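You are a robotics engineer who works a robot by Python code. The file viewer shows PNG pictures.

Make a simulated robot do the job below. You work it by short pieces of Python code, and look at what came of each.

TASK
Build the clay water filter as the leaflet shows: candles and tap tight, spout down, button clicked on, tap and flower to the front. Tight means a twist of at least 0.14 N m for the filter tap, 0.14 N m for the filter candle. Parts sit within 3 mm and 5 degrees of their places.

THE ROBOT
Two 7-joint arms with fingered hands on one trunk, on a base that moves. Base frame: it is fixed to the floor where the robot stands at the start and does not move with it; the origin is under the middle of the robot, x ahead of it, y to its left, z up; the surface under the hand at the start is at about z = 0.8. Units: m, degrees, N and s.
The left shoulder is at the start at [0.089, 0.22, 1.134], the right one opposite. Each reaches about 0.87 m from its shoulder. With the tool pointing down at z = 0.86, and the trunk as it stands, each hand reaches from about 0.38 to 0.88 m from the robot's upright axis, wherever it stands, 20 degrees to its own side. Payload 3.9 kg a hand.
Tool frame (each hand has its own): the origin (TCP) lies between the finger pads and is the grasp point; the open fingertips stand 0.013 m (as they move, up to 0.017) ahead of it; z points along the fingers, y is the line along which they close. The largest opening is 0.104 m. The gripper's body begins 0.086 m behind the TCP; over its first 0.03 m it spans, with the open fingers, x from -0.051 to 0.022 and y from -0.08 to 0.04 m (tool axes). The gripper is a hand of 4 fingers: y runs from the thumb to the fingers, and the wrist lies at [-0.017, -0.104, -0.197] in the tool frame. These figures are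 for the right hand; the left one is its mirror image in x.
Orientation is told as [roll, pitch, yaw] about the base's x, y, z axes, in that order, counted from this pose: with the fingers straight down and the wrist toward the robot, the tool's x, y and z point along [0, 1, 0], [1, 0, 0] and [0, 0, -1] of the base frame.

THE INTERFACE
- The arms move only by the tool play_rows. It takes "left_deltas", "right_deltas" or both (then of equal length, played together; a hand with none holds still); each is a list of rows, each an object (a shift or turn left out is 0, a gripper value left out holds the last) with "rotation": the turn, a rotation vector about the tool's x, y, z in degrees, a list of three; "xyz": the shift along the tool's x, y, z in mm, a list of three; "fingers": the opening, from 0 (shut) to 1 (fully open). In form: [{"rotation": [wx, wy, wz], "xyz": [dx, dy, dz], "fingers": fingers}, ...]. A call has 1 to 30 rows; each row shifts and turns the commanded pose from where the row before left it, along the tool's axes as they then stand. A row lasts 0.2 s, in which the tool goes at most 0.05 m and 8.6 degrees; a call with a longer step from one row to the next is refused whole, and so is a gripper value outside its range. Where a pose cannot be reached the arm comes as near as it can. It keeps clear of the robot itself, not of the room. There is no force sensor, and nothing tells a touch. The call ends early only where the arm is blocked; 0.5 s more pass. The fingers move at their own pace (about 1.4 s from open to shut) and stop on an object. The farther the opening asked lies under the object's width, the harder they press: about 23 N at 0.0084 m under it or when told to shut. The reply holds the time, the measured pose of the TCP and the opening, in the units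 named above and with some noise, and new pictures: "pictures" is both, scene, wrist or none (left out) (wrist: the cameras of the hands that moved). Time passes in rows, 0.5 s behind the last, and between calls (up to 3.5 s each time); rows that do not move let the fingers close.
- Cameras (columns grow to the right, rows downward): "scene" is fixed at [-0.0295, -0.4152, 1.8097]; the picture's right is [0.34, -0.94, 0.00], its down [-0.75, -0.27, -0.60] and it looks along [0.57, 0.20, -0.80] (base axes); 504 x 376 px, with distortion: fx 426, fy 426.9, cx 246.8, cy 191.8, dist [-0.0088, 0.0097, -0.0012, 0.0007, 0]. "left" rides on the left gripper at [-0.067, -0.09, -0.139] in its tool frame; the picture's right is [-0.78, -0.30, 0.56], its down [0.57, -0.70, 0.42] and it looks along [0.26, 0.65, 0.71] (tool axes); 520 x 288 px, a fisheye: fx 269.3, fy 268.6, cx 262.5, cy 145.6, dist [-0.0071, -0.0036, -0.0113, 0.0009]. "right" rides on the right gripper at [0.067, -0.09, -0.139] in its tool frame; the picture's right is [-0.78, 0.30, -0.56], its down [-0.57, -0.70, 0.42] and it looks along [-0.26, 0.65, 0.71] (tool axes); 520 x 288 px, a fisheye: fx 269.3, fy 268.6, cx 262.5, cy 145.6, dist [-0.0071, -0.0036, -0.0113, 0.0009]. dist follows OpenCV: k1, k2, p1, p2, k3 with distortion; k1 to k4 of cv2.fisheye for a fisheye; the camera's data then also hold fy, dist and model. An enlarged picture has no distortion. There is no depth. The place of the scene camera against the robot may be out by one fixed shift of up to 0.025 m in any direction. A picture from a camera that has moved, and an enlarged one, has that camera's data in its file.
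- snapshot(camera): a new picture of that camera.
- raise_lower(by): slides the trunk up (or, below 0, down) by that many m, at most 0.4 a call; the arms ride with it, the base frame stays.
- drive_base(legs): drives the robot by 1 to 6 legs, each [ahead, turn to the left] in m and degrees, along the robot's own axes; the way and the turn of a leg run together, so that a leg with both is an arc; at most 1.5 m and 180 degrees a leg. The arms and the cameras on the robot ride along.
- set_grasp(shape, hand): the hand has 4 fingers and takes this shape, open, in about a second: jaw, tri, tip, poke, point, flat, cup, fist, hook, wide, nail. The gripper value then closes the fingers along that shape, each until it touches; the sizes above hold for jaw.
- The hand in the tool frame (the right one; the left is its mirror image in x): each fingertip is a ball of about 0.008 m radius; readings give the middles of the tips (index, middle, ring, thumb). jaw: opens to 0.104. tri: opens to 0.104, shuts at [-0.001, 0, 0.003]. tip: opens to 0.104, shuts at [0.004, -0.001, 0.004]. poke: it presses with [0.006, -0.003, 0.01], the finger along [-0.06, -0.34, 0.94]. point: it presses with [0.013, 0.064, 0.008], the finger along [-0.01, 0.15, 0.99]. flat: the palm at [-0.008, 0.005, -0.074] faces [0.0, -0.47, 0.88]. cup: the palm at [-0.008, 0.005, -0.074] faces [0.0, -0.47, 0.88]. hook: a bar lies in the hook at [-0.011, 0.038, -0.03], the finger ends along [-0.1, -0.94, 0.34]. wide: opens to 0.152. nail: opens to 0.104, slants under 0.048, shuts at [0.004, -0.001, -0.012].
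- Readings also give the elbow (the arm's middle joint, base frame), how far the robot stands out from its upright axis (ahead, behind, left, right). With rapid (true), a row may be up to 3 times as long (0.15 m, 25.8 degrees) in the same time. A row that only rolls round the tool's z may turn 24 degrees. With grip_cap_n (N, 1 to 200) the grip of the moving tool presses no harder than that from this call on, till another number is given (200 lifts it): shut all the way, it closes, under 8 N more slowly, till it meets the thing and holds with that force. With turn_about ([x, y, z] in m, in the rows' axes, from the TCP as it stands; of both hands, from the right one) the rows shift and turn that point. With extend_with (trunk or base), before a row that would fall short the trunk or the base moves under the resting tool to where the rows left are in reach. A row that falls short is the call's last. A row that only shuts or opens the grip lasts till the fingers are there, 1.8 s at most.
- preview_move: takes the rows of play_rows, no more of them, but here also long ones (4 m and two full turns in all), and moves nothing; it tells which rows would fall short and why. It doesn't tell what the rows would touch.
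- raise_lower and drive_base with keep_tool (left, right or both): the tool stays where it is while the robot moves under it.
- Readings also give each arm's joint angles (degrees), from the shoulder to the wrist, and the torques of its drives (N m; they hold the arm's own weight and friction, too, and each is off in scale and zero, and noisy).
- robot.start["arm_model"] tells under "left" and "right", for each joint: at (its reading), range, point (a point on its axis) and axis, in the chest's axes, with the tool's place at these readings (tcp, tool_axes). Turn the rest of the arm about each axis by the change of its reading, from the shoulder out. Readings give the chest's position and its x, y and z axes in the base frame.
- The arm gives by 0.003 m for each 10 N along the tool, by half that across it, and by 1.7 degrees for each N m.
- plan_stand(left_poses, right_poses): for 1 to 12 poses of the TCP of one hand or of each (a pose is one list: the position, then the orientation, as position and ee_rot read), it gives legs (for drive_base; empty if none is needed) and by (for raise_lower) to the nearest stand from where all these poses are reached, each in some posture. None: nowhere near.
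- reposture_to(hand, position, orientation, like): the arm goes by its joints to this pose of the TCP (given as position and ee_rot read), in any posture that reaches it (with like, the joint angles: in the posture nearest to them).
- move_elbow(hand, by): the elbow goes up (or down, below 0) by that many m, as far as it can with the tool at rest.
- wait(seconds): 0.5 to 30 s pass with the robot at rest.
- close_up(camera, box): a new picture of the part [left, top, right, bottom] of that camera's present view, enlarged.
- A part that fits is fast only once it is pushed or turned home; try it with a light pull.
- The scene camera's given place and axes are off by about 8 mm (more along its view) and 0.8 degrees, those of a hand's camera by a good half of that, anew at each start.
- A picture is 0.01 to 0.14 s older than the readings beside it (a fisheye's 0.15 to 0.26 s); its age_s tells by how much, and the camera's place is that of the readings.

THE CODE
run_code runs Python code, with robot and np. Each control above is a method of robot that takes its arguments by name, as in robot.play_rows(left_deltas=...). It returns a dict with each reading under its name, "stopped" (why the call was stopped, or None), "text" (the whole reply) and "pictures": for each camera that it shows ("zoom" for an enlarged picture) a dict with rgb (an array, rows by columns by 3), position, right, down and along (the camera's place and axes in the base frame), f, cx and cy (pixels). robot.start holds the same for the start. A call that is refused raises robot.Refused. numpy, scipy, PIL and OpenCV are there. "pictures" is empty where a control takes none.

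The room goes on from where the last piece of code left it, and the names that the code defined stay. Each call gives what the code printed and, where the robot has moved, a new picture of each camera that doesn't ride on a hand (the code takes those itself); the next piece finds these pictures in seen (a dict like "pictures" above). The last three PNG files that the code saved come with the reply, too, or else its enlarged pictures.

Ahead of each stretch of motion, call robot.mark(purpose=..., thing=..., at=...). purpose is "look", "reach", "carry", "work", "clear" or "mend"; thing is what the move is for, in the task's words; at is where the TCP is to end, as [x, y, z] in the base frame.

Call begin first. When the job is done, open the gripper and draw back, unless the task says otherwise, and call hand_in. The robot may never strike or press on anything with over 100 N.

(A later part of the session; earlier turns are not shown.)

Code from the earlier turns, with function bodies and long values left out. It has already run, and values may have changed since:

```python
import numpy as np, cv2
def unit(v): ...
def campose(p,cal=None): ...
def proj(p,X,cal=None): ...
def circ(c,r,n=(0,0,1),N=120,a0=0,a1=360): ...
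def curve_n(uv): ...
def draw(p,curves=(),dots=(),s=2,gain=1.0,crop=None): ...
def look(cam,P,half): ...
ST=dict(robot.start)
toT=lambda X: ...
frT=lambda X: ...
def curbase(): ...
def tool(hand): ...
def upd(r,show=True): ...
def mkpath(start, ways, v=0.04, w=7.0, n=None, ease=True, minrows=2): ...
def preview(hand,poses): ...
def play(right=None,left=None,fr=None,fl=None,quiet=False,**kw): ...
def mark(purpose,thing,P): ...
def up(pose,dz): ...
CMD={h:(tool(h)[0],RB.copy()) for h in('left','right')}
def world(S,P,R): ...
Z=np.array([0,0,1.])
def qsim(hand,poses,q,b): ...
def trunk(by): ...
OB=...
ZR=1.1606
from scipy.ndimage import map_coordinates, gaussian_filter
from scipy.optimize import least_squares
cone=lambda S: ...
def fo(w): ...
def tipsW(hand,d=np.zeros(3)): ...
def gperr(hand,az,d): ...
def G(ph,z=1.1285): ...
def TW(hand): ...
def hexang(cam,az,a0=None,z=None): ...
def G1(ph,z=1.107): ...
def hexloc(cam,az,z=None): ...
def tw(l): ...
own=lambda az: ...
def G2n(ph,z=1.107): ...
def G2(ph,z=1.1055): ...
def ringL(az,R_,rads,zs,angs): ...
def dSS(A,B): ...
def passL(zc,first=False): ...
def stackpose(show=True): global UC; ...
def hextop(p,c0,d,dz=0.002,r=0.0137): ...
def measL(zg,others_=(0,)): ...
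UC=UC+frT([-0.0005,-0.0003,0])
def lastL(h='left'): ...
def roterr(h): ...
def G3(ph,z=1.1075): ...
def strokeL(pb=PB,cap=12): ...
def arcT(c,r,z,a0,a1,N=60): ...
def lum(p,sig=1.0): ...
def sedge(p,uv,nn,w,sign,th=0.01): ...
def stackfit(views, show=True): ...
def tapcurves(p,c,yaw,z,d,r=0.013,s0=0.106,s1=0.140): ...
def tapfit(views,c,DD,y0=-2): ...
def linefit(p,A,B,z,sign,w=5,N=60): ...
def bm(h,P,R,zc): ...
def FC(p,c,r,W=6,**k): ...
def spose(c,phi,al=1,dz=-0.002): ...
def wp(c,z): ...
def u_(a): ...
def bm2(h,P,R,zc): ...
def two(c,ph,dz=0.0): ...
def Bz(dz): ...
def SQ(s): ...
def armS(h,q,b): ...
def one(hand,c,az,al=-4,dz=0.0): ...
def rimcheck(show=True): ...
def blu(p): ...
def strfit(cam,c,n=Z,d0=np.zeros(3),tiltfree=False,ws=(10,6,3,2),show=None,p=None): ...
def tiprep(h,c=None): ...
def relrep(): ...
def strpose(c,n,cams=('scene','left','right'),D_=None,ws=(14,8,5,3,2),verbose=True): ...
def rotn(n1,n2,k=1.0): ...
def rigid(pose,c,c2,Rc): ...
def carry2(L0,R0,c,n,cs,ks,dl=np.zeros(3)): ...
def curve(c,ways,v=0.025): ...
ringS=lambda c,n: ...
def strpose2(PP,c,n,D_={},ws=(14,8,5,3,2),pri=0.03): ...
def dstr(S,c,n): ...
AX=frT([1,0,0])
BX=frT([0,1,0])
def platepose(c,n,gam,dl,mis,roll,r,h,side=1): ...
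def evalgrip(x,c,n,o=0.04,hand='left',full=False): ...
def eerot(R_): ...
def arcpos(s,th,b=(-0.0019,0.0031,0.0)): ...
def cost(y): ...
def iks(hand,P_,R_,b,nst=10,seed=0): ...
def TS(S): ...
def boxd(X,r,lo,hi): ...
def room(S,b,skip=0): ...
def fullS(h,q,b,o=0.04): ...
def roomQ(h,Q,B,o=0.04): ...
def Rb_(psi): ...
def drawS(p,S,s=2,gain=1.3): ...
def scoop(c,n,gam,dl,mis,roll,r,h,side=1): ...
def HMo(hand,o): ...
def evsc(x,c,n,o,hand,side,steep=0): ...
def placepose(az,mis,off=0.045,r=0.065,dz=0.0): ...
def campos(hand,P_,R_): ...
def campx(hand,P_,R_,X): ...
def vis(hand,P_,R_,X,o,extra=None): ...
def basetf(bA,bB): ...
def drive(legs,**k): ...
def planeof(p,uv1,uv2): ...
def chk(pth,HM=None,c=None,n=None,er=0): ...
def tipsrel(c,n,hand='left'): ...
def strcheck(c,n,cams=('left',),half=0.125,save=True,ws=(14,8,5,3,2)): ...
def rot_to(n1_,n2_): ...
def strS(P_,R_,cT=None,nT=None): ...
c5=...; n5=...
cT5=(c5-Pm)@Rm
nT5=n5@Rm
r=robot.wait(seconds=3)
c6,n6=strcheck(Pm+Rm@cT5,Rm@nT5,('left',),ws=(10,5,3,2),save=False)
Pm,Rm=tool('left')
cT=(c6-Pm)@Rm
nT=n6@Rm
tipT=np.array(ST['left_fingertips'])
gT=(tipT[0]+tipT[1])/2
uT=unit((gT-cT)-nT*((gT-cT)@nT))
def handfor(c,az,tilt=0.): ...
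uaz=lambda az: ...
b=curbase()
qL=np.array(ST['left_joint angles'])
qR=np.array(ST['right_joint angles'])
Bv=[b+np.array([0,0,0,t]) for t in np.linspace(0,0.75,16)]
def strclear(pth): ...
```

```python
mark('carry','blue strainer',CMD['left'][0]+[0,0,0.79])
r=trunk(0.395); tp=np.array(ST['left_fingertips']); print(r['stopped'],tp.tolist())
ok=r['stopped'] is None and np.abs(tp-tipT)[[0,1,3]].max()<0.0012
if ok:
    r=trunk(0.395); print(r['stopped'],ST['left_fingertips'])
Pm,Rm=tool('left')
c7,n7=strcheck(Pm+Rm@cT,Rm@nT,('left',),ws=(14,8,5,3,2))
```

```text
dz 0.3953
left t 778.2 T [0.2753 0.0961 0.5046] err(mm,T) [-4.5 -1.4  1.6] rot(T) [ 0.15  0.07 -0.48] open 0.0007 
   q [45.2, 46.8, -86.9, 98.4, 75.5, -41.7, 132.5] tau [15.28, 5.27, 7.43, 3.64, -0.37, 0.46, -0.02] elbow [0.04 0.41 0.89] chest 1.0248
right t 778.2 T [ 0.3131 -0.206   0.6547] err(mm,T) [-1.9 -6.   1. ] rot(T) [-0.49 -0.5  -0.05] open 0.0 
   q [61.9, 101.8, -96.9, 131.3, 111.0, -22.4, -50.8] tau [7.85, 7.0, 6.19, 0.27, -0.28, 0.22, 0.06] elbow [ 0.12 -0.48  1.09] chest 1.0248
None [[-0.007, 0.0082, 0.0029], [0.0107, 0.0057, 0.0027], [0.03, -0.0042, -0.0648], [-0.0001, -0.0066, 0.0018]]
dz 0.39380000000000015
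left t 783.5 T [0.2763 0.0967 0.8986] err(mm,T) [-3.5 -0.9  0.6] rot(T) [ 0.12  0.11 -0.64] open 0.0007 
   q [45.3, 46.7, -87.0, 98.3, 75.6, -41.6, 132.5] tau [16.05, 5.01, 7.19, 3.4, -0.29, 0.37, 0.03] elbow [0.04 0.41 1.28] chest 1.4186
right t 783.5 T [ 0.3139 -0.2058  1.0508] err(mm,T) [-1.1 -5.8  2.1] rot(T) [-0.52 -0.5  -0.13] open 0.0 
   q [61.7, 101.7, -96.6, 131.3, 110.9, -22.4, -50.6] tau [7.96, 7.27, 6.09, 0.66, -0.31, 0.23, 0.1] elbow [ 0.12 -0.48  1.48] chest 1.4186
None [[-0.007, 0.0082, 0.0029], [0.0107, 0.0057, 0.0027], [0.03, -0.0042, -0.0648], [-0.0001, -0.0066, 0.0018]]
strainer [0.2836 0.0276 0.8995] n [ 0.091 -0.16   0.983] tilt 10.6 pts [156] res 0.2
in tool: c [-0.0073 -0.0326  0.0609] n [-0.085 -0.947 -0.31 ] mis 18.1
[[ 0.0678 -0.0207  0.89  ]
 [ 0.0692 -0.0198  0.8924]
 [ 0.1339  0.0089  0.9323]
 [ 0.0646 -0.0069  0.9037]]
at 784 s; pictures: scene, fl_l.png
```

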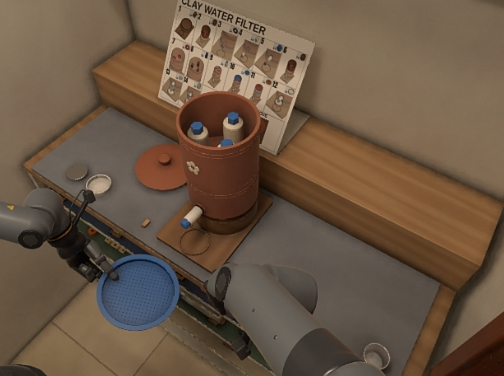

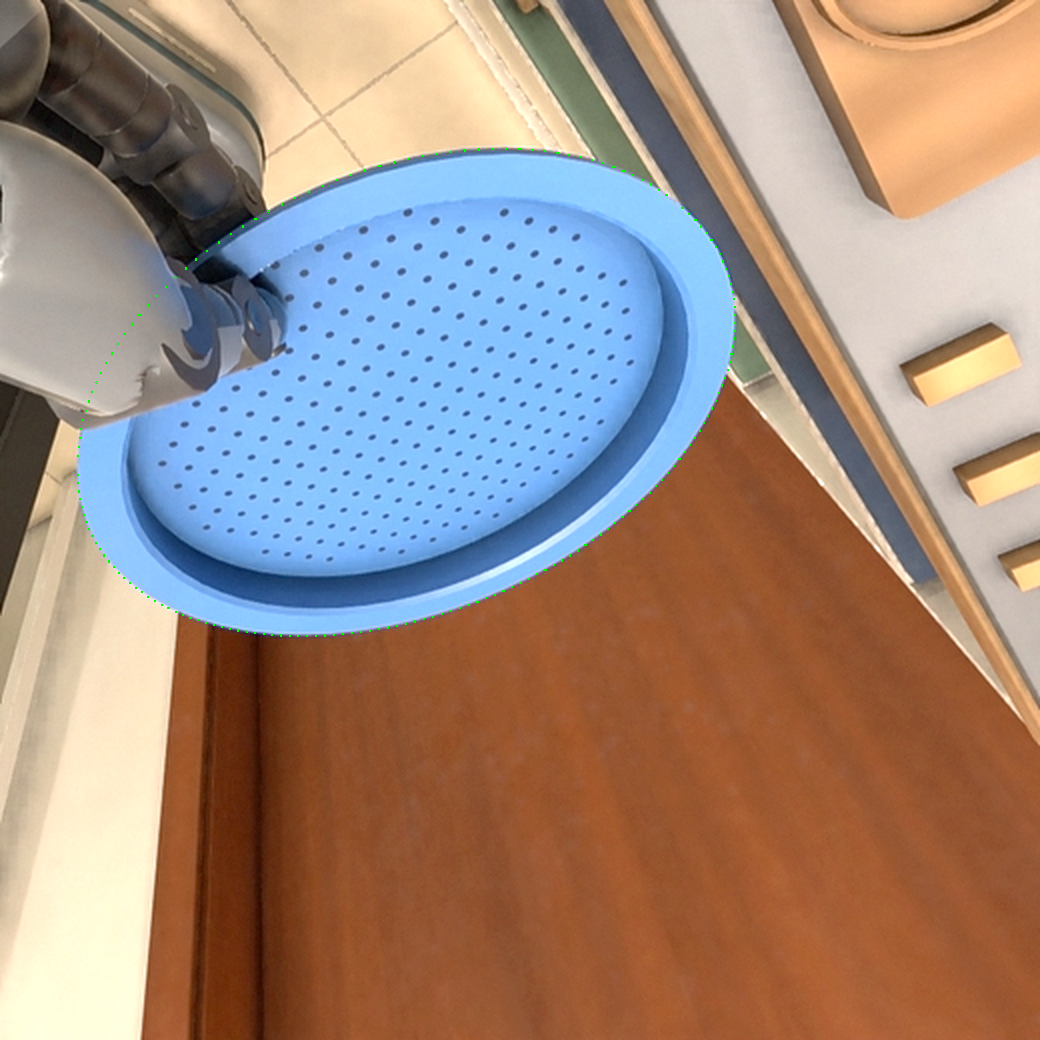

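```python
Pm,Rm=tool('left'); cT=(c7-Pm)@Rm; nT=n7@Rm; erL=Pm-CMD['left'][0]
tipT=np.array(ST['left_fingertips']); gT=(tipT[0]+tipT[1])/2; uT=unit((gT-cT)-nT*((gT-cT)@nT))
b=curbase(); qL=np.array(ST['left_joint angles']); qR=np.array(ST['right_joint angles'])
AZ=120; cP=np.r_[UC[:2],ZR+0.0142]+0.043*uaz(AZ)
erL=frT([-0.003,-0.0015,0.001]); cm=lambda ps:(ps[0]-erL,ps[1])
w1=handfor(frT([0.385,0.09,1.09]),102); w2=handfor(frT([0.44,0.12,1.208]),111); w3=handfor(cP+uaz(AZ)*0.012+[0,0,0.024],AZ)
pL=mkpath(CMD['left'],[cm(w1),cm(w2),cm(w3)],v=0.026); s=qsim('left',pL,qL,b)
print(len(pL),SQ(s),roomQ('left',s['Q'],[b]*len(s['Q']),0.003)); print(strclear(pL).min(0))
SRr=fullS('right',qR,b,0.0); print('to right arm',min(dSS(np.vstack([strS(*p_),world(HMo('left',0.003),*p_)]),SRr) for p_ in pL))
pv=preview('left',pL)
if 'every row' in pv['text'] and strclear(pL).min()>18:
    mark('carry','blue strainer',pL[-1][0])
    r=play(left=pL); print(ST['left_fingertips'])
    Pm,Rm=tool('left')
    c8,n8=strcheck(Pm+Rm@cT,Rm@nT,('left',),ws=(14,8,5,3,2),save=False)
    p=look('left',(c8+UC)/2,0.135); draw(p,[circ(c8,0.091,n8,90),circ(UC,0.092,Z,120),circ(UC,0.0836,Z,120)],s=2,gain=1.5).save('fl_l.png')
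    p=look('scene',(c8+UC)/2,0.14); draw(p,[circ(c8,0.091,n8,90),circ(UC,0.092,Z,120),circ(UC,0.0836,Z,120)],s=2,gain=1.5).save('fl_s.png')
```

```text
21 e0.000 m35 q6 42 dq7 env0.143 torso0.168 [71, 39, -65, 71, 99, -58, 136] {'pot': 26}
[23. 50. 67.]
to right arm 0.1531547444916409
preview: every row is in reach
left 
left t 788.4 T [0.5567 0.1419 1.1869] err(mm,T) [-3.7 -1.7  1.7] rot(T) [-0.12  0.31 -0.41] open 0.0011 
   q [72.1, 40.2, -67.1, 72.1, 101.3, -57.3, 136.0] tau [22.59, 7.43, 9.25, 1.28, -0.5, 0.65, -0.02] elbow [0.13 0.37 1.39] chest 1.4183
[[-0.007, 0.0082, 0.0029], [0.0107, 0.0057, 0.0027], [0.03, -0.0042, -0.0648], [-0.0001, -0.0066, 0.0018]]
strainer [0.5894 0.0826 1.1992] n [ 0.014 -0.004  1.   ] tilt 0.8 pts [162] res 0.2
in tool: c [-0.0076 -0.0321  0.0604] n [-0.09  -0.949 -0.301] mis 17.6
[[ 0.067  -0.021   1.1788]
 [ 0.0684 -0.0201  1.1798]
 [ 0.1334  0.0079  1.2086]
 [ 0.0639 -0.0072  1.1926]]
at 788 s; pictures: scene, fl_l.png, fl_s.png
```

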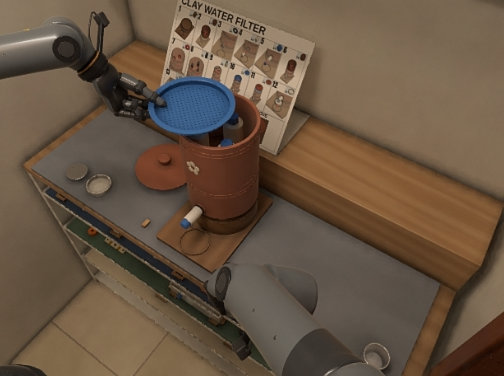

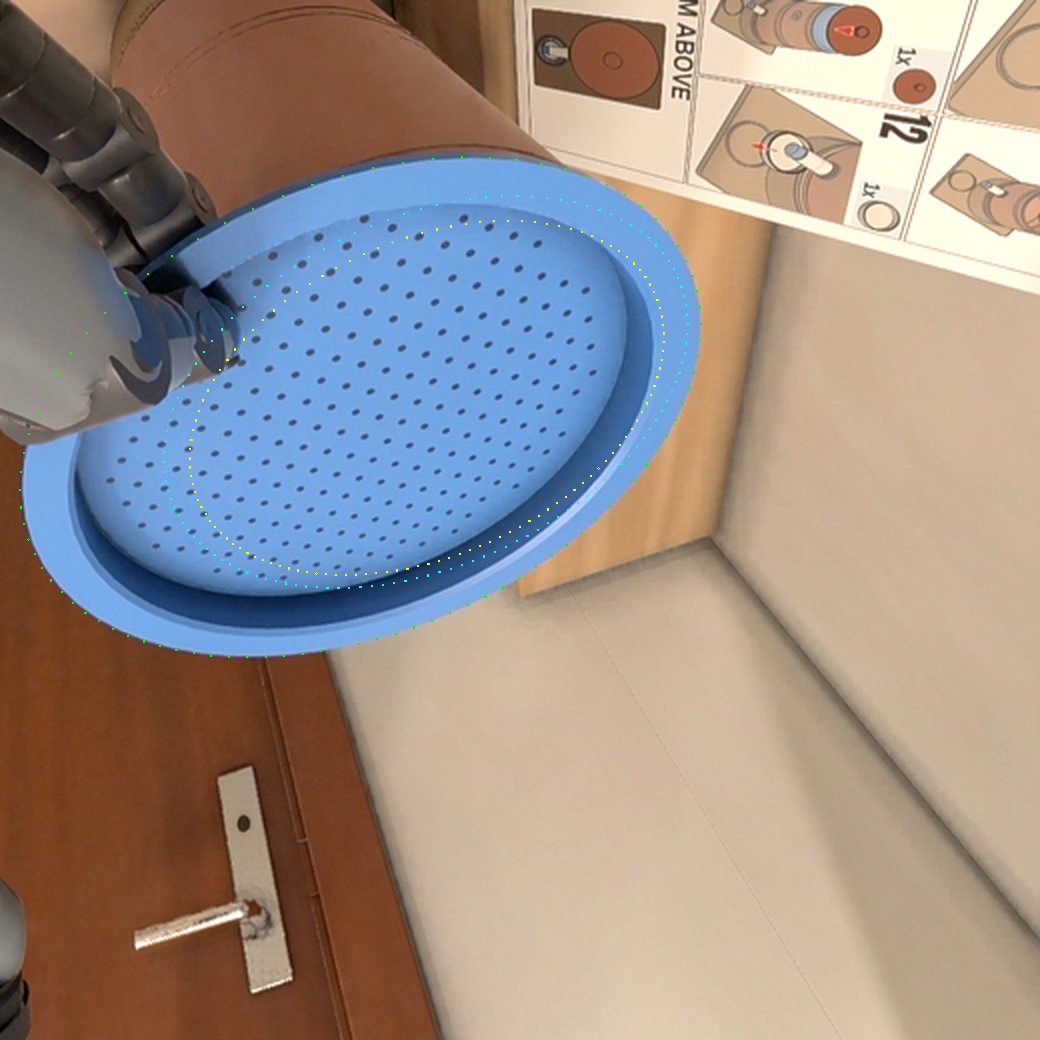

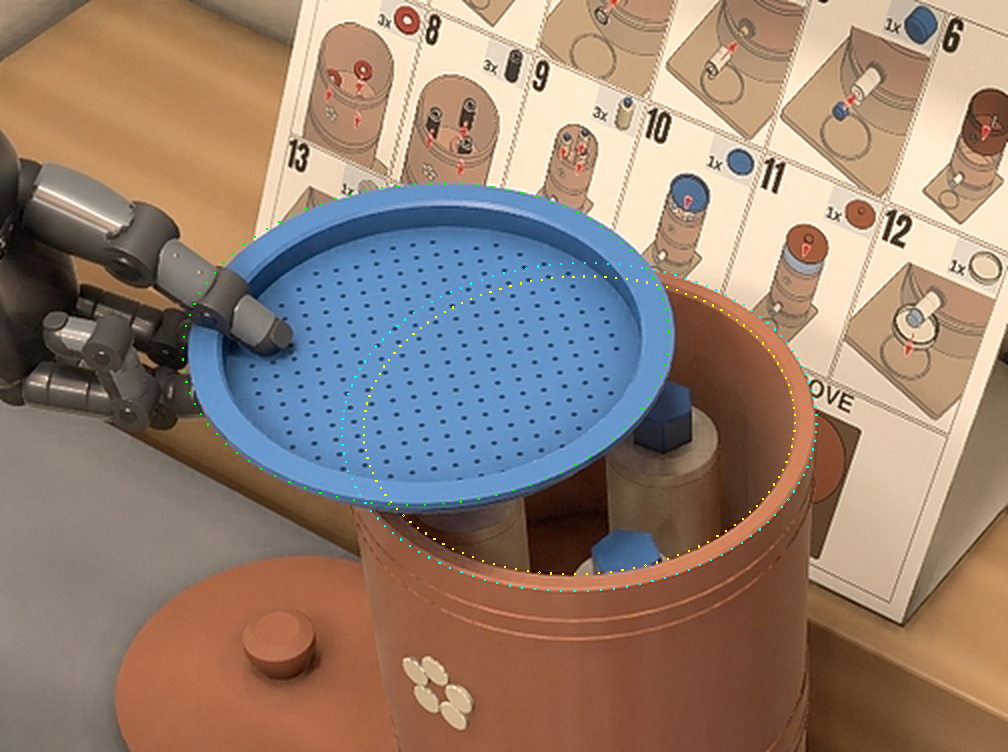

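```python
ps_=look('scene',(c8+UC)/2,0.14); cs,ns,_=strpose2({'scene':ps_},c8,n8,ws=(6,3,2),pri=0.05)
cj,nj,_=strpose2({'scene':ps_,'left':look('left',c8,0.125)},c8,n8,ws=(6,3,2),pri=0.05)
Pm,Rm=tool('left'); cT=(c8-Pm)@Rm; nT=n8@Rm; erL=Pm-CMD['left'][0]; uT=unit((gT-cT)-nT*((gT-cT)@nT))
Rer=Rm@CMD['left'][1].T
cm=lambda ps:(ps[0]-erL,Rer.T@ps[1])
w4=handfor(cP+uaz(AZ)*0.002+[0,0,0.009],AZ); w5=handfor(cP+[0,0,0.0005],AZ)
pL=mkpath(CMD['left'],[cm(w4),cm(w5)],v=0.007)
print(len(pL),'hand to pot',min(OB['pots'](world(HMo('left',0.0),P_+erL,Rer@R_)) for P_,R_ in pL))
mark('carry','blue strainer',w5[0])
r=play(left=pL); print(ST['left_fingertips'])
Pm,Rm=tool('left')
c9,n9=strcheck(Pm+Rm@cT,Rm@nT,('left',),ws=(8,5,3,2),save=False)
ps_=look('scene',(c9+UC)/2,0.14); cs,ns,_=strpose2({'scene':ps_},c9,n9,ws=(6,3,2),pri=0.05)
draw(ps_,[circ(c9,0.091,n9,90),circ(UC,0.092,Z,120)],s=2,gain=1.5).save('fl_s.png')
```

```text
strainer [0.5899 0.0804 1.2003] n [ 0.016 -0.006  1.   ] tilt 1.0 pts [159] res 0.21
strainer [0.5903 0.0814 1.1992] n [ 0.021 -0.01   1.   ] tilt 1.3 pts [162, 137] res 0.36
7 hand to pot 0.005765227565036323
left t 790.3 T [0.5649 0.1304 1.1627] err(mm,T) [-2.6 -2.4  2. ] rot(T) [ 0.05  0.07 -0.1 ] open 0.0011 
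   q [70.7, 36.9, -67.9, 69.3, 99.3, -54.2, 135.4] tau [23.0, 7.32, 8.64, 1.63, -0.4, 0.67, -0.04] elbow [0.14 0.36 1.37] chest 1.4183
[[-0.007, 0.0082, 0.0029], [0.0107, 0.0057, 0.0027], [0.03, -0.0042, -0.0648], [-0.0001, -0.0066, 0.0018]]
strainer [0.5978 0.0713 1.1757] n [-0.003 -0.001  1.   ] tilt 0.2 pts [160] res 0.2
in tool: c [-0.0075 -0.0322  0.0604] n [-0.092 -0.949 -0.303] mis 17.7
[[ 0.067  -0.021   1.1547]
 [ 0.0685 -0.0202  1.1554]
 [ 0.1334  0.0079  1.1834]
 [ 0.0639 -0.0072  1.1684]]
strainer [0.597  0.0687 1.1781] n [0.002 0.005 1.   ] tilt 0.3 pts [169] res 0.22
at 790 s; pictures: scene, fl_s.png
```

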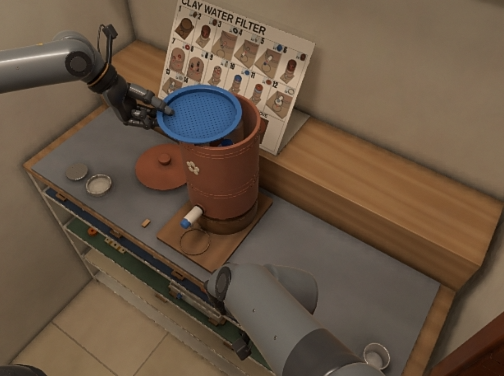

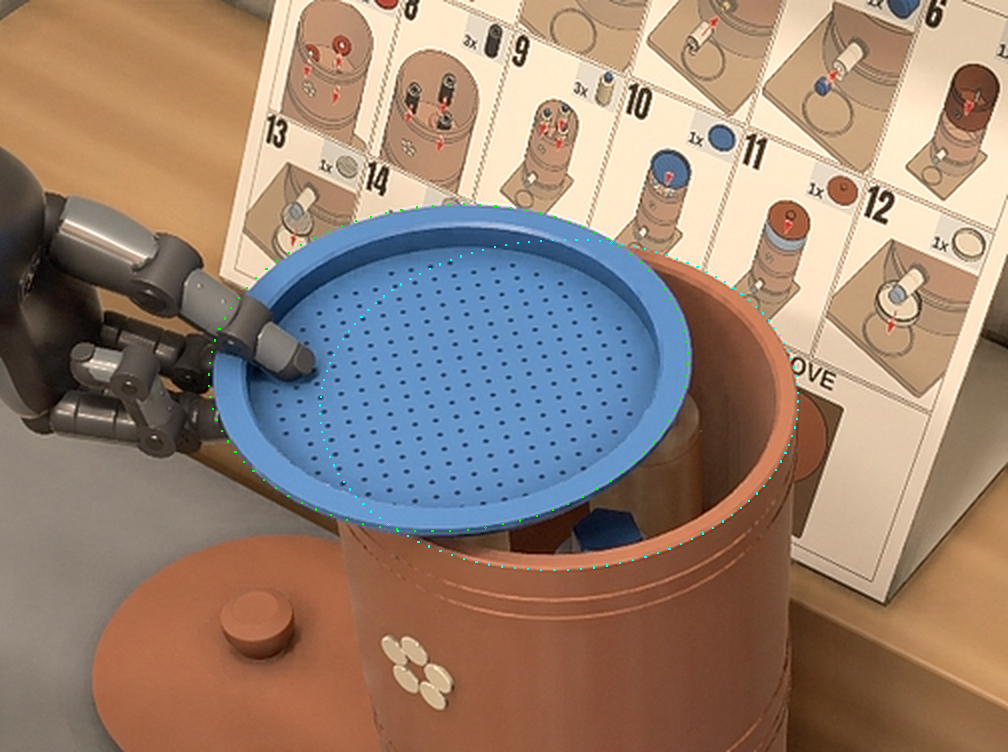

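```python
mark('clear','blue strainer',tool('left')[0])
ps0=CMD['left']
r=play(left=[(ps0[0]-[0,0,0.001],ps0[1])]*4,fl=fo(0.04))
print(ST['left_fingertips'])
c10,n10=strcheck(c9,n9,('left',),ws=(8,5,3,2),save=True)
ps_=look('scene',(c9+UC)/2,0.14); cs,ns,_=strpose2({'scene':ps_},c10,n10,ws=(6,3,2),pri=0.05)
draw(ps_,[circ(c10,0.091,n10,90),circ(UC,0.092,Z,120)],s=2,gain=1.5).save('fl_s.png')
```

```text
left t 792.9 T [0.5645 0.1309 1.1609] err(mm,T) [-3.  -1.9  1.3] rot(T) [ 0.07 -0.05 -0.08] open 0.0405 
   q [70.5, 36.8, -67.9, 69.1, 99.3, -54.1, 135.3] tau [22.04, 6.36, 8.97, 1.62, -0.44, 0.53, -0.12] elbow [0.14 0.36 1.37] chest 1.4183
[[-0.0092, 0.0277, 0.0043], [0.0111, 0.0271, 0.0036], [0.0298, -0.0068, -0.0541], [0.0001, -0.0292, 0.0023]]
strainer [0.5976 0.0714 1.1751] n [-0.001 -0.002  1.   ] tilt 0.1 pts [157] res 0.2
in tool: c [-0.0077 -0.0335  0.0605] n [-0.096 -0.949 -0.301] mis 17.6
[[ 0.0723 -0.041   1.1342]
 [ 0.074  -0.0422  1.133 ]
 [ 0.1234  0.0056  1.1808]
 [ 0.0575  0.0127  1.1879]]
strainer [0.5973 0.0682 1.1781] n [0.001 0.005 1.   ] tilt 0.3 pts [170] res 0.3
at 793 s; pictures: scene, fl_l.png, fl_s.png
```

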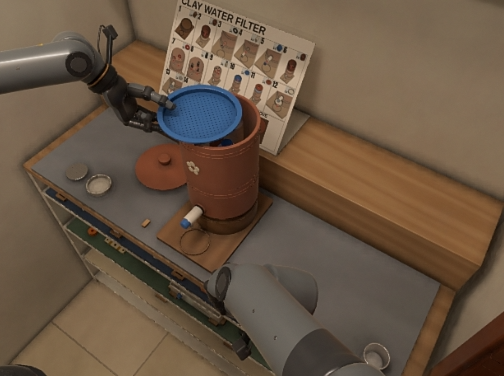

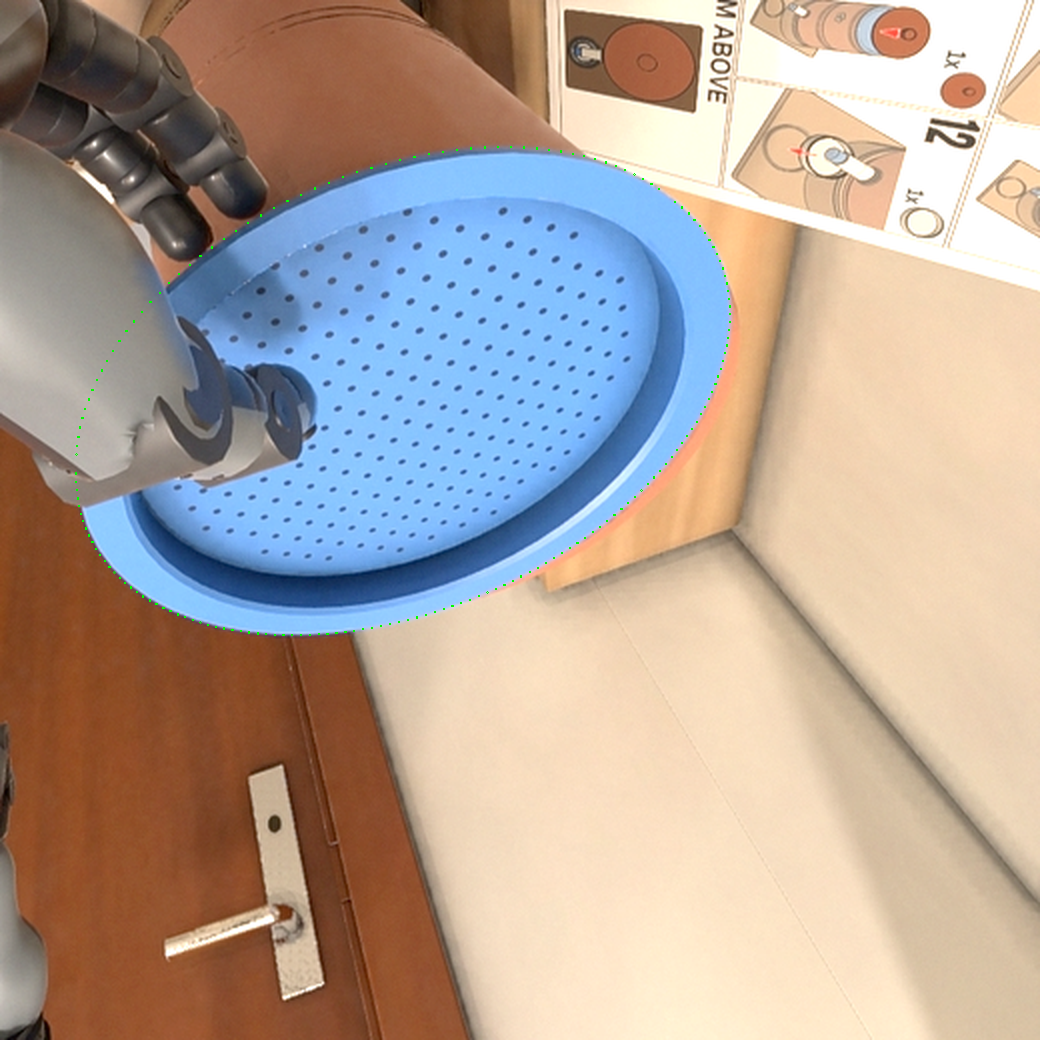

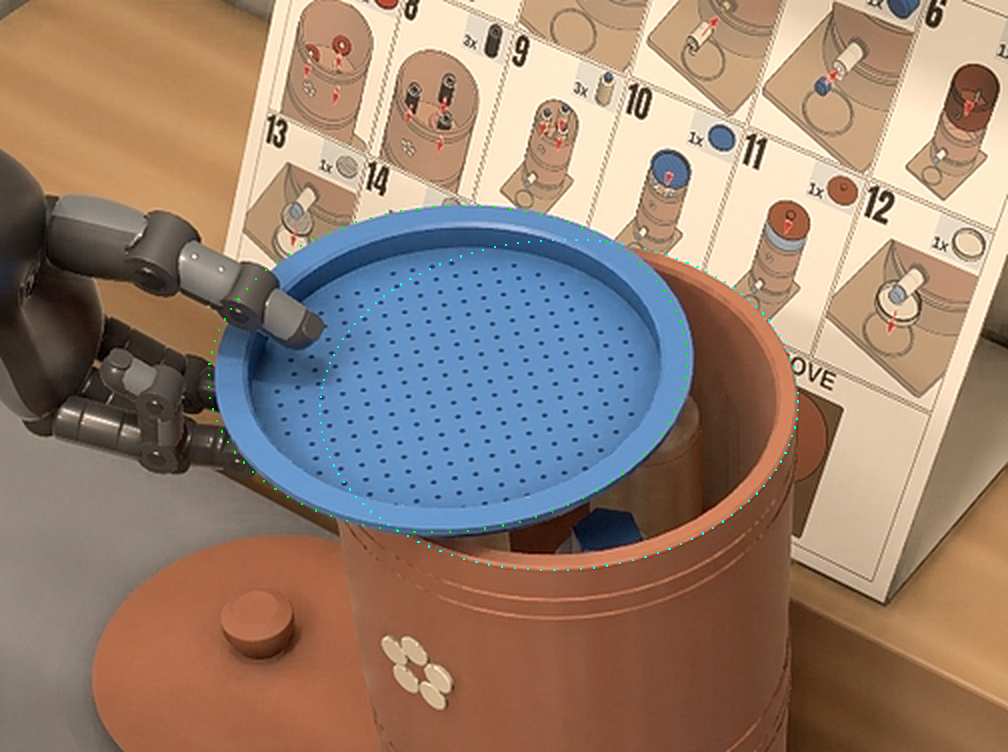

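```python
def str_xy(p,c,n=Z,ws=(6,3,2)):
    t=np.radians(np.arange(0,360,2.)); e1=unit(np.cross(BX,n)); e2=np.cross(n,e1); U=np.outer(np.cos(t),e1)+np.outer(np.sin(t),e2); o=campose(p)[0]; B=blu(p)
    def cv(x):
        cc=c+np.r_[x[:2],0]/1e3; X=cc+(0.0908+x[2]/1e3)*U; near=((o-X)*U).sum(1)>0; return X-np.outer(near,n)*0.003,cc
    x=np.zeros(3)
    for w in ws:
        X,cc=cv(x); uv=proj(p,X); nn=curve_n(proj(p,cc+0.0908*U)); cu=proj(p,cc[None])[0]; nn=nn*np.sign(((uv-cu)*nn).sum(1))[:,None]
        bs=lambda q:map_coordinates(B,[q[:,1],q[:,0]],order=1,mode='constant',cval=0.08)
        s=np.arange(-w,w+.01,0.2); g=np.array([bs(uv+(j-0.6)*nn)-bs(uv+(j+0.6)*nn) for j in s]); i=g.argmax(0); q=uv+s[i][:,None]*nn
        ok=(i>0)&(i<len(s)-1)&(g.max(0)>0.025)&(bs(q-4*nn)>0.09)&(bs(q+4*nn)<0.07)
        s_=least_squares(lambda y:(((proj(p,cv(y)[0])-q)*nn).sum(1))[ok],x,loss='cauchy',f_scale=0.6); x=s_.x
    return cv(x)[1],0.0908+x[2]/1e3,int(ok.sum()),float(np.median(abs(s_.fun)))
def rim_xy(p,cs,show=None):
    # pot rim from the inner and outer top edges that the strainer does not hide
    o=campose(p)[0]; x=np.zeros(2); t=np.radians(np.arange(0,360,1.5)); U=np.c_[np.cos(t),np.sin(t),0*t]
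    for w in (4,2.5,1.6):
        D=[]
        for r_ in (0.0836,0.0917):
            X=UC+np.r_[x,0]/1e3+r_*U; k=(cs[2]-0.007-o[2])/(X[:,2]-o[2]); Y=o+(X-o)*k[:,None]; free=np.linalg.norm((Y-cs)[:,:2],axis=1)>0.101
            uv=proj(p,X); nn=curve_n(uv); q,ok=sedge(p,uv,nn,w,0,0.012); D.append((r_,q,nn,ok&free))
        s_=least_squares(lambda y:np.concatenate([(((proj(p,UC+np.r_[y,0]/1e3+r_*U)-q)*nn).sum(1))[ok] for r_,q,nn,ok in D]),x,loss='cauchy',f_scale=0.5); x=s_.x
    if show: draw(p,[],[q[ok] for r_,q,nn,ok in D],s=2,gain=1.5).save(show)
    return UC+np.r_[x,0]/1e3,[int(d[3].sum()) for d in D],float(np.median(abs(s_.fun)))
cflat=np.r_[c10[:2],ZR+0.0142]
sc=str_xy(ps_,cflat); rc=rim_xy(ps_,sc[0],'rim.png'); print(toT(sc[0]).round(4),sc[1:],toT(rc[0]).round(4),rc[1:])
Dv=(sc[0]-rc[0])*[1,1,0]; print('offset',toT(Dv).round(4),np.linalg.norm(Dv),np.degrees(np.arctan2(toT(Dv)[1],toT(Dv)[0])))
UCs=rc[0].copy()
```

```text
[0.5999 0.0706 1.1748] (np.float64(0.09106707481037604), 170, 0.39881770675253025) [0.6176 0.0347 1.1606] ([103, 114], 0.3938925408243157)
offset [-0.0176  0.0359  0.    ] 0.039951831516023106 116.15093083928565
at 793 s; pictures: rim.png
```

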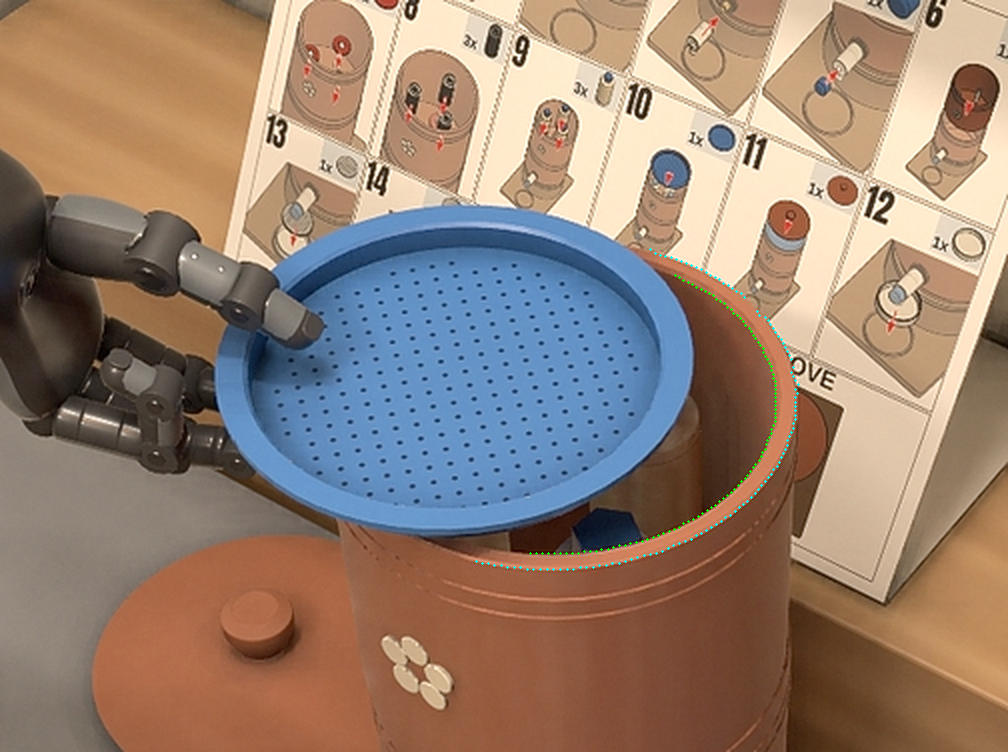

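```python
Pm,Rm=tool('left'); erL=Pm-CMD['left'][0]; Rc_=CMD['left'][1]
uP=unit(Dv); dH=(c10-sc[0]); print('hand frame minus scene',toT(dH).round(4))
thT=np.array([0,-0.0505,0.0016])
def thumbpose(c,u,r,h,Rm_=None): 
    return (c+u*r+[0,0,h]-Rm@thT-erL,Rc_)
pp=thumbpose(c10,uP,0.107,0.004)
pL=mkpath(CMD['left'],[(CMD['left'][0]+uP*0.042-[0,0,0.004],Rc_),(pp[0]+uP*0.006+[0,0,0.006],Rc_),pp],v=0.012)
print(len(pL))
for i,(P_,R_) in enumerate(pL):
    print(i,[round(1e3*min(dstr(world(HMo('left',o),P_+erL,R_),c10,Z).min(),OB['pots'](world(HMo('left',o),P_+erL,R_))),1) for o in (min(0.085,0.04+0.008*i),min(0.085,0.04+0.015*(i+1)))],end=' ')
pe=thumbpose(c10-Dv,uP,0.095,0.004); S=world(HMo('left',0.085),pe[0]+erL,pe[1]); print('\nend: hand to pot',OB['pots'](S))
s=qsim('left',pL+[pe],np.array(ST['left_joint angles']),curbase()); print(SQ(s))
```

```text
hand frame minus scene [-0.0023  0.0008  0.0003]
9
0 [np.float64(10.0), np.float64(11.5)] 1 [np.float64(7.7), np.float64(18.4)] 2 [np.float64(8.9), np.float64(22.9)] 3 [np.float64(11.4), np.float64(21.5)] 4 [np.float64(14.2), np.float64(19.9)] 5 [np.float64(15.9), np.float64(17.5)] 6 [np.float64(16.1), np.float64(16.1)] 7 [np.float64(11.9), np.float64(11.9)] 8 [np.float64(7.6), np.float64(7.6)] 
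end: hand to pot 0.01023577197804123
e0.000 m37 q6 54 dq8 env0.220 torso0.156 [69, 32, -66, 62, 99, -54, 130]
at 793 s; pictures: none, as the robot has not moved
```

```python
mark('reach','blue strainer',pp[0])
r=play(left=pL,fl=fo(0.085))
print(ST['left_fingertips'])
c11,n11=strcheck(c10,n10,('left',),ws=(8,5,3,2),save=True)
ps_=look('scene',(c11+UC)/2+uP*0.02,0.14); sc=str_xy(ps_,sc[0]); print(toT(sc[0]-UCs).round(4),sc[1:])
Pm,Rm=tool('left'); th_=Pm+Rm@np.array(ST['left_fingertips'][3])
drawS(ps_,np.array([[*(th_-dH),0.008]]),s=2,gain=1.5).save('fl_s.png')
```

```text
left t 795.3 T [0.5486 0.1846 1.1313] err(mm,T) [-2.4 -2.   0.8] rot(T) [-0.12 -0.08 -0.06] open 0.0846 
   q [66.3, 41.7, -67.2, 69.8, 102.1, -53.7, 128.3] tau [22.35, 6.64, 8.16, 1.84, -0.45, 0.46, -0.01] elbow [0.12 0.38 1.36] chest 1.417
[[-0.0115, 0.0498, 0.0043], [0.0109, 0.05, 0.0042], [0.0298, -0.0068, -0.0541], [0.001, -0.0508, 0.0031]]
strainer [0.5985 0.0722 1.175 ] n [-0.001  0.001  1.   ] tilt 0.1 pts [146] res 0.2
in tool: c [-0.0045 -0.0784  0.1044] n [-0.096 -0.949 -0.3  ] mis 17.6
[[ 0.135  -0.091   1.0839]
 [ 0.1344 -0.0933  1.0815]
 [ 0.1756 -0.0237  1.1511]
 [ 0.105   0.0037  1.1785]]
[-0.0176  0.036   0.0142] (np.float64(0.09106940994034061), 180, 0.2150210392728696)
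at 795 s; pictures: scene, fl_l.png, fl_s.png
```

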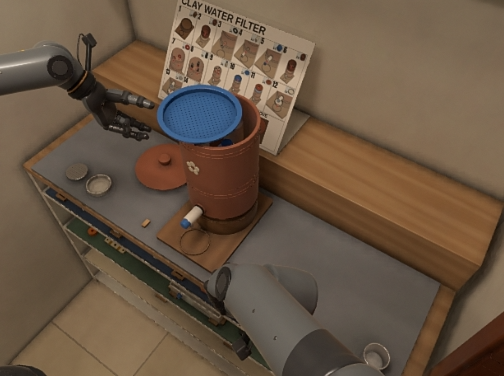

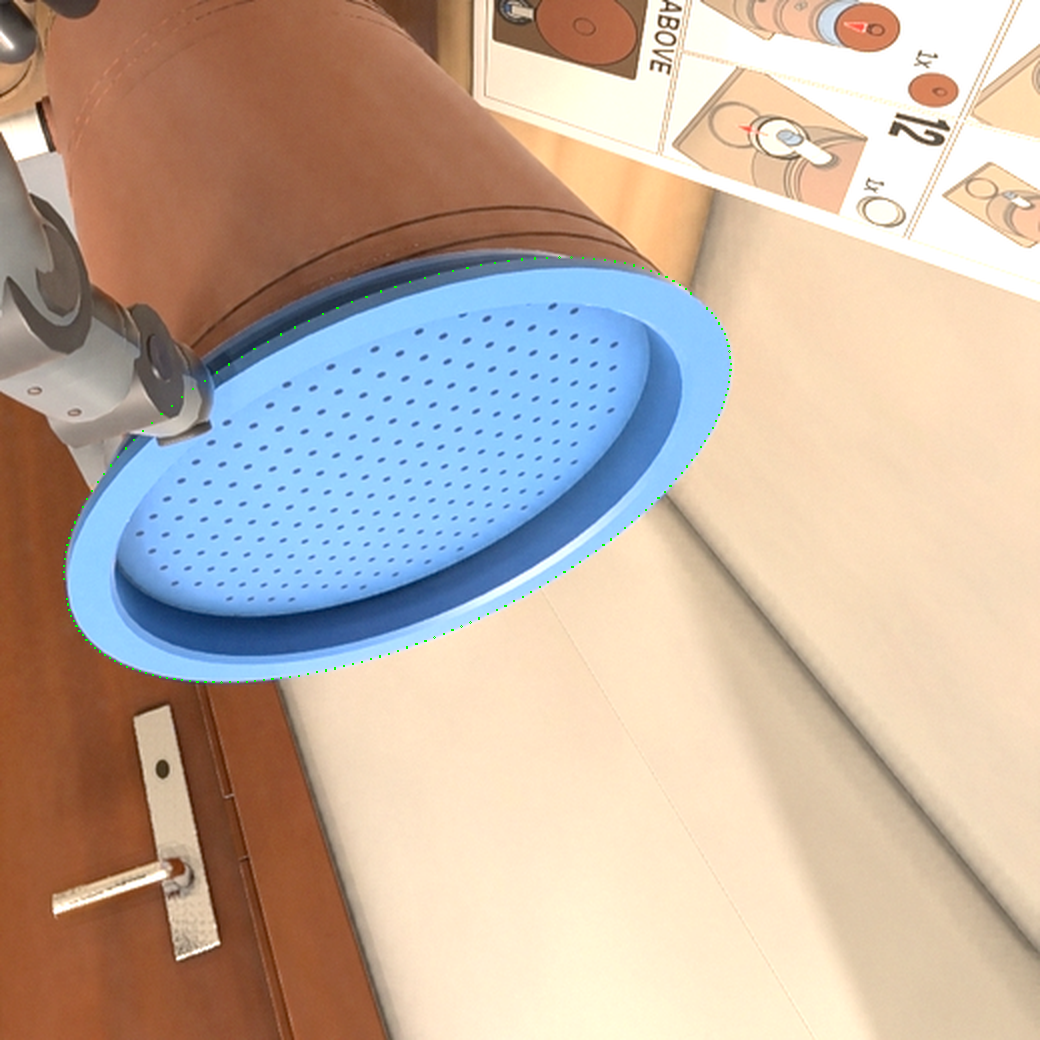

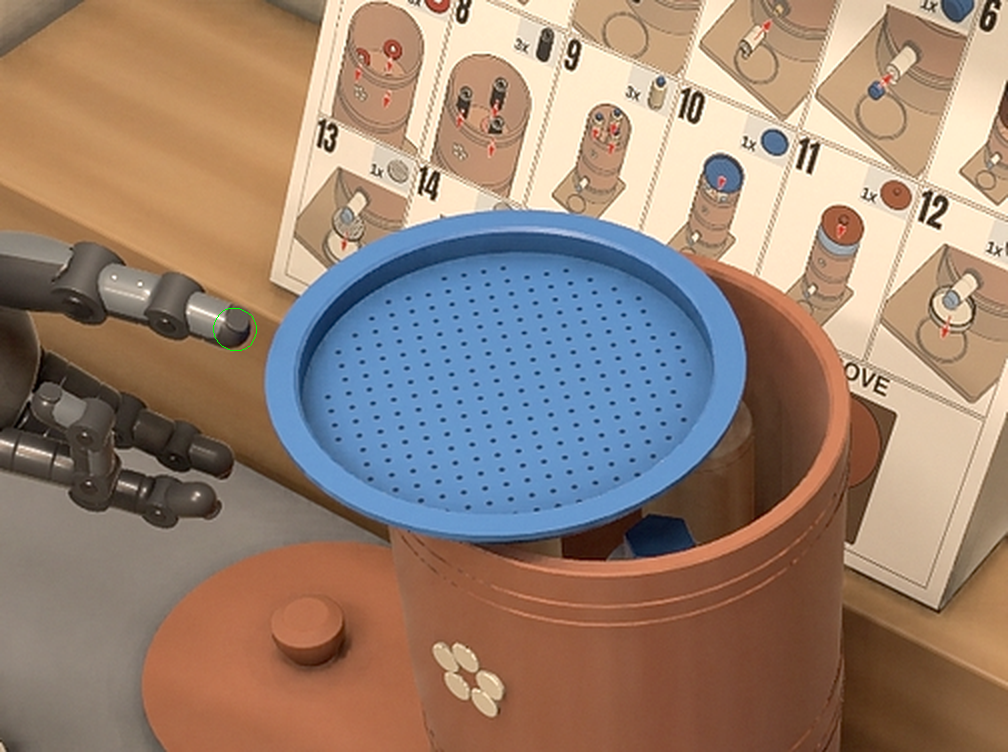

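```python
def pushstate(cL,cS):
    Pm,Rm=tool('left'); th_=Pm+Rm@np.array(ST['left_fingertips'][3]); D=(cS-UCs)*[1,1,0]; u=unit(D); v=np.cross(Z,u); E=th_-cL
    print('d %.1f az %.1f | thumb r %.1f lat %.1f h %.1f'%(1e3*np.linalg.norm(D),np.degrees(np.arctan2(toT(D)[1],toT(D)[0])),1e3*E@u,1e3*E@v,1e3*E[2])); return th_,D,u,v
cL=(c10+c11)/2
th_,D,u,v=pushstate(cL,sc[0])
tgt=lambda d,r=0.0978,h=0.0036:(cL-D+u*(d+r)+[0,0,h])
mv=lambda X:(CMD['left'][0]+X-th_,CMD['left'][1])
pL=mkpath(CMD['left'],[mv(tgt(0.043)),mv(tgt(0.024))],v=0.004)
mark('work','blue strainer',pL[-1][0])
r=play(left=pL); print(ST['left_fingertips'][3])
cg=cL-D+u*0.024
c12,n12=strcheck(cg,Z,('left',),ws=(14,8,5,3,2),save=False)
ps_=look('scene',UC+uP*0.03,0.14); sc=str_xy(ps_,np.r_[(cg-dH)[:2],ZR+0.0142],ws=(10,6,3,2)); print(toT(sc[0]-UCs).round(4),sc[1:])
th_,D,u,v=pushstate(c12,sc[0])
draw(ps_,[circ(UCs,0.092,Z,120)],s=2,gain=1.5).save('fl_s.png')
```

```text
d 40.0 az 116.0 | thumb r 105.2 lat 1.3 h 3.4
left t 797.7 T [0.5596 0.1628 1.1315] err(mm,T) [-2.8 -3.4  0.9] rot(T) [-0.01 -0.1  -0.14] open 0.0864 
   q [67.6, 37.9, -67.4, 66.6, 101.1, -53.7, 129.3] tau [21.4, 7.1, 7.41, 1.63, -0.47, 0.38, 0.01] elbow [0.13 0.36 1.36] chest 1.417
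[0.001, -0.0508, 0.0031]
strainer [0.603  0.0595 1.1741] n [-0.001 -0.     1.   ] tilt 0.1 pts [146] res 0.2
in tool: c [-0.0023 -0.0744  0.0939] n [-0.096 -0.949 -0.3  ] mis 17.6
[[ 0.1242 -0.09    1.0841]
 [ 0.1231 -0.0924  1.0817]
 [ 0.1643 -0.0228  1.1513]
 [ 0.0938  0.0046  1.1787]]
[-0.0124  0.0251  0.0142] (np.float64(0.09103995866319779), 175, 0.3716252181038203)
d 28.0 az 116.3 | thumb r 93.8 lat -0.4 h 4.6
at 798 s; pictures: scene, fl_s.png
```

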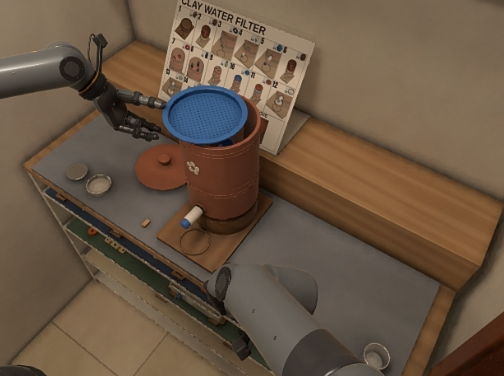

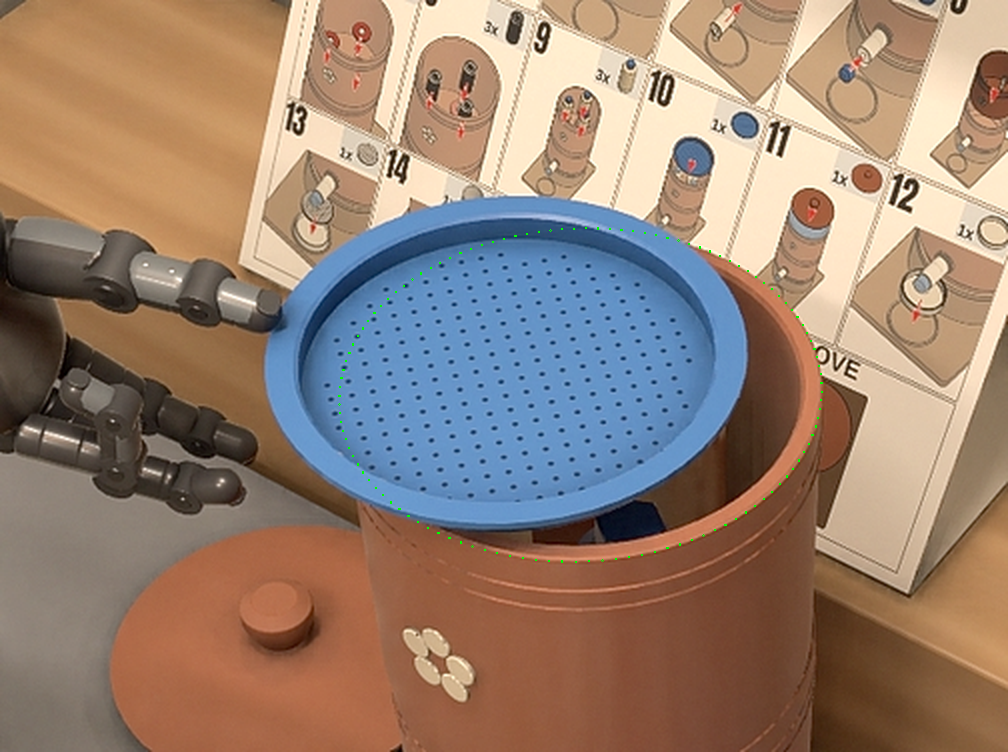

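```python
cL=c12.copy()
def pushto(d,dz=0.0,lat=0.0,v_=0.004):
    global th_,D,u,v,cL,sc,ps_,nL
    d0=np.linalg.norm(D); latnow=(th_-cL)@v
    X=th_-u*(d0-d)+v*(lat-latnow)+[0,0,dz]
    pL=mkpath(CMD['left'],[(CMD['left'][0]+X-th_,CMD['left'][1])],v=v_)
    mark('work','blue strainer',pL[-1][0]); r=play(left=pL); print(ST['left_fingertips'][3])
    cg=cL-D+u*d
    cL,nL=strcheck(cg,Z,('left',),ws=(20,14,8,5,3,2),save=True)
    ps_=look('scene',UC+uP*0.02,0.135); sc=str_xy(ps_,np.r_[(cg-dH)[:2],ZR+0.0142+(cL[2]-1.1745)],nL,ws=(10,6,3,2)); print(toT(sc[0]-UCs).round(4),sc[1:])
    th_,D,u,v=pushstate(cL,sc[0])
    draw(ps_,[circ(UCs,0.092,Z,120)],s=2,gain=1.5).save('fl_s.png')
pushto(0.012,dz=-0.001)
```

```text
left t 800.0 T [0.5667 0.1493 1.1311] err(mm,T) [-2.4 -2.2  1.5] rot(T) [ 0.07 -0.07 -0.06] open 0.0837 
   q [68.3, 35.5, -67.6, 64.6, 100.4, -53.5, 129.9] tau [22.77, 6.04, 7.88, 1.58, -0.52, 0.45, -0.04] elbow [0.14 0.35 1.36] chest 1.417
[-0.0006, -0.0495, 0.0026]
strainer [0.6133 0.043  1.1698] n [ 0.088 -0.124  0.988] tilt 8.8 pts [136] res 0.18
in tool: c [-0.0035 -0.0719  0.099 ] n [-0.126 -0.98  -0.155] mis 9.0
[[ 0.1145 -0.1036  1.0837]
 [ 0.1127 -0.1066  1.0814]
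 [ 0.1638 -0.0443  1.151 ]
 [ 0.0987 -0.0074  1.1773]]
[-0.0034  0.0079  0.0095] (np.float64(0.0910836141862805), 175, 0.3482158137644916)
d 8.6 az 113.3 | thumb r 98.6 lat 4.5 h 7.5
at 800 s; pictures: scene, fl_l.png, fl_s.png
```

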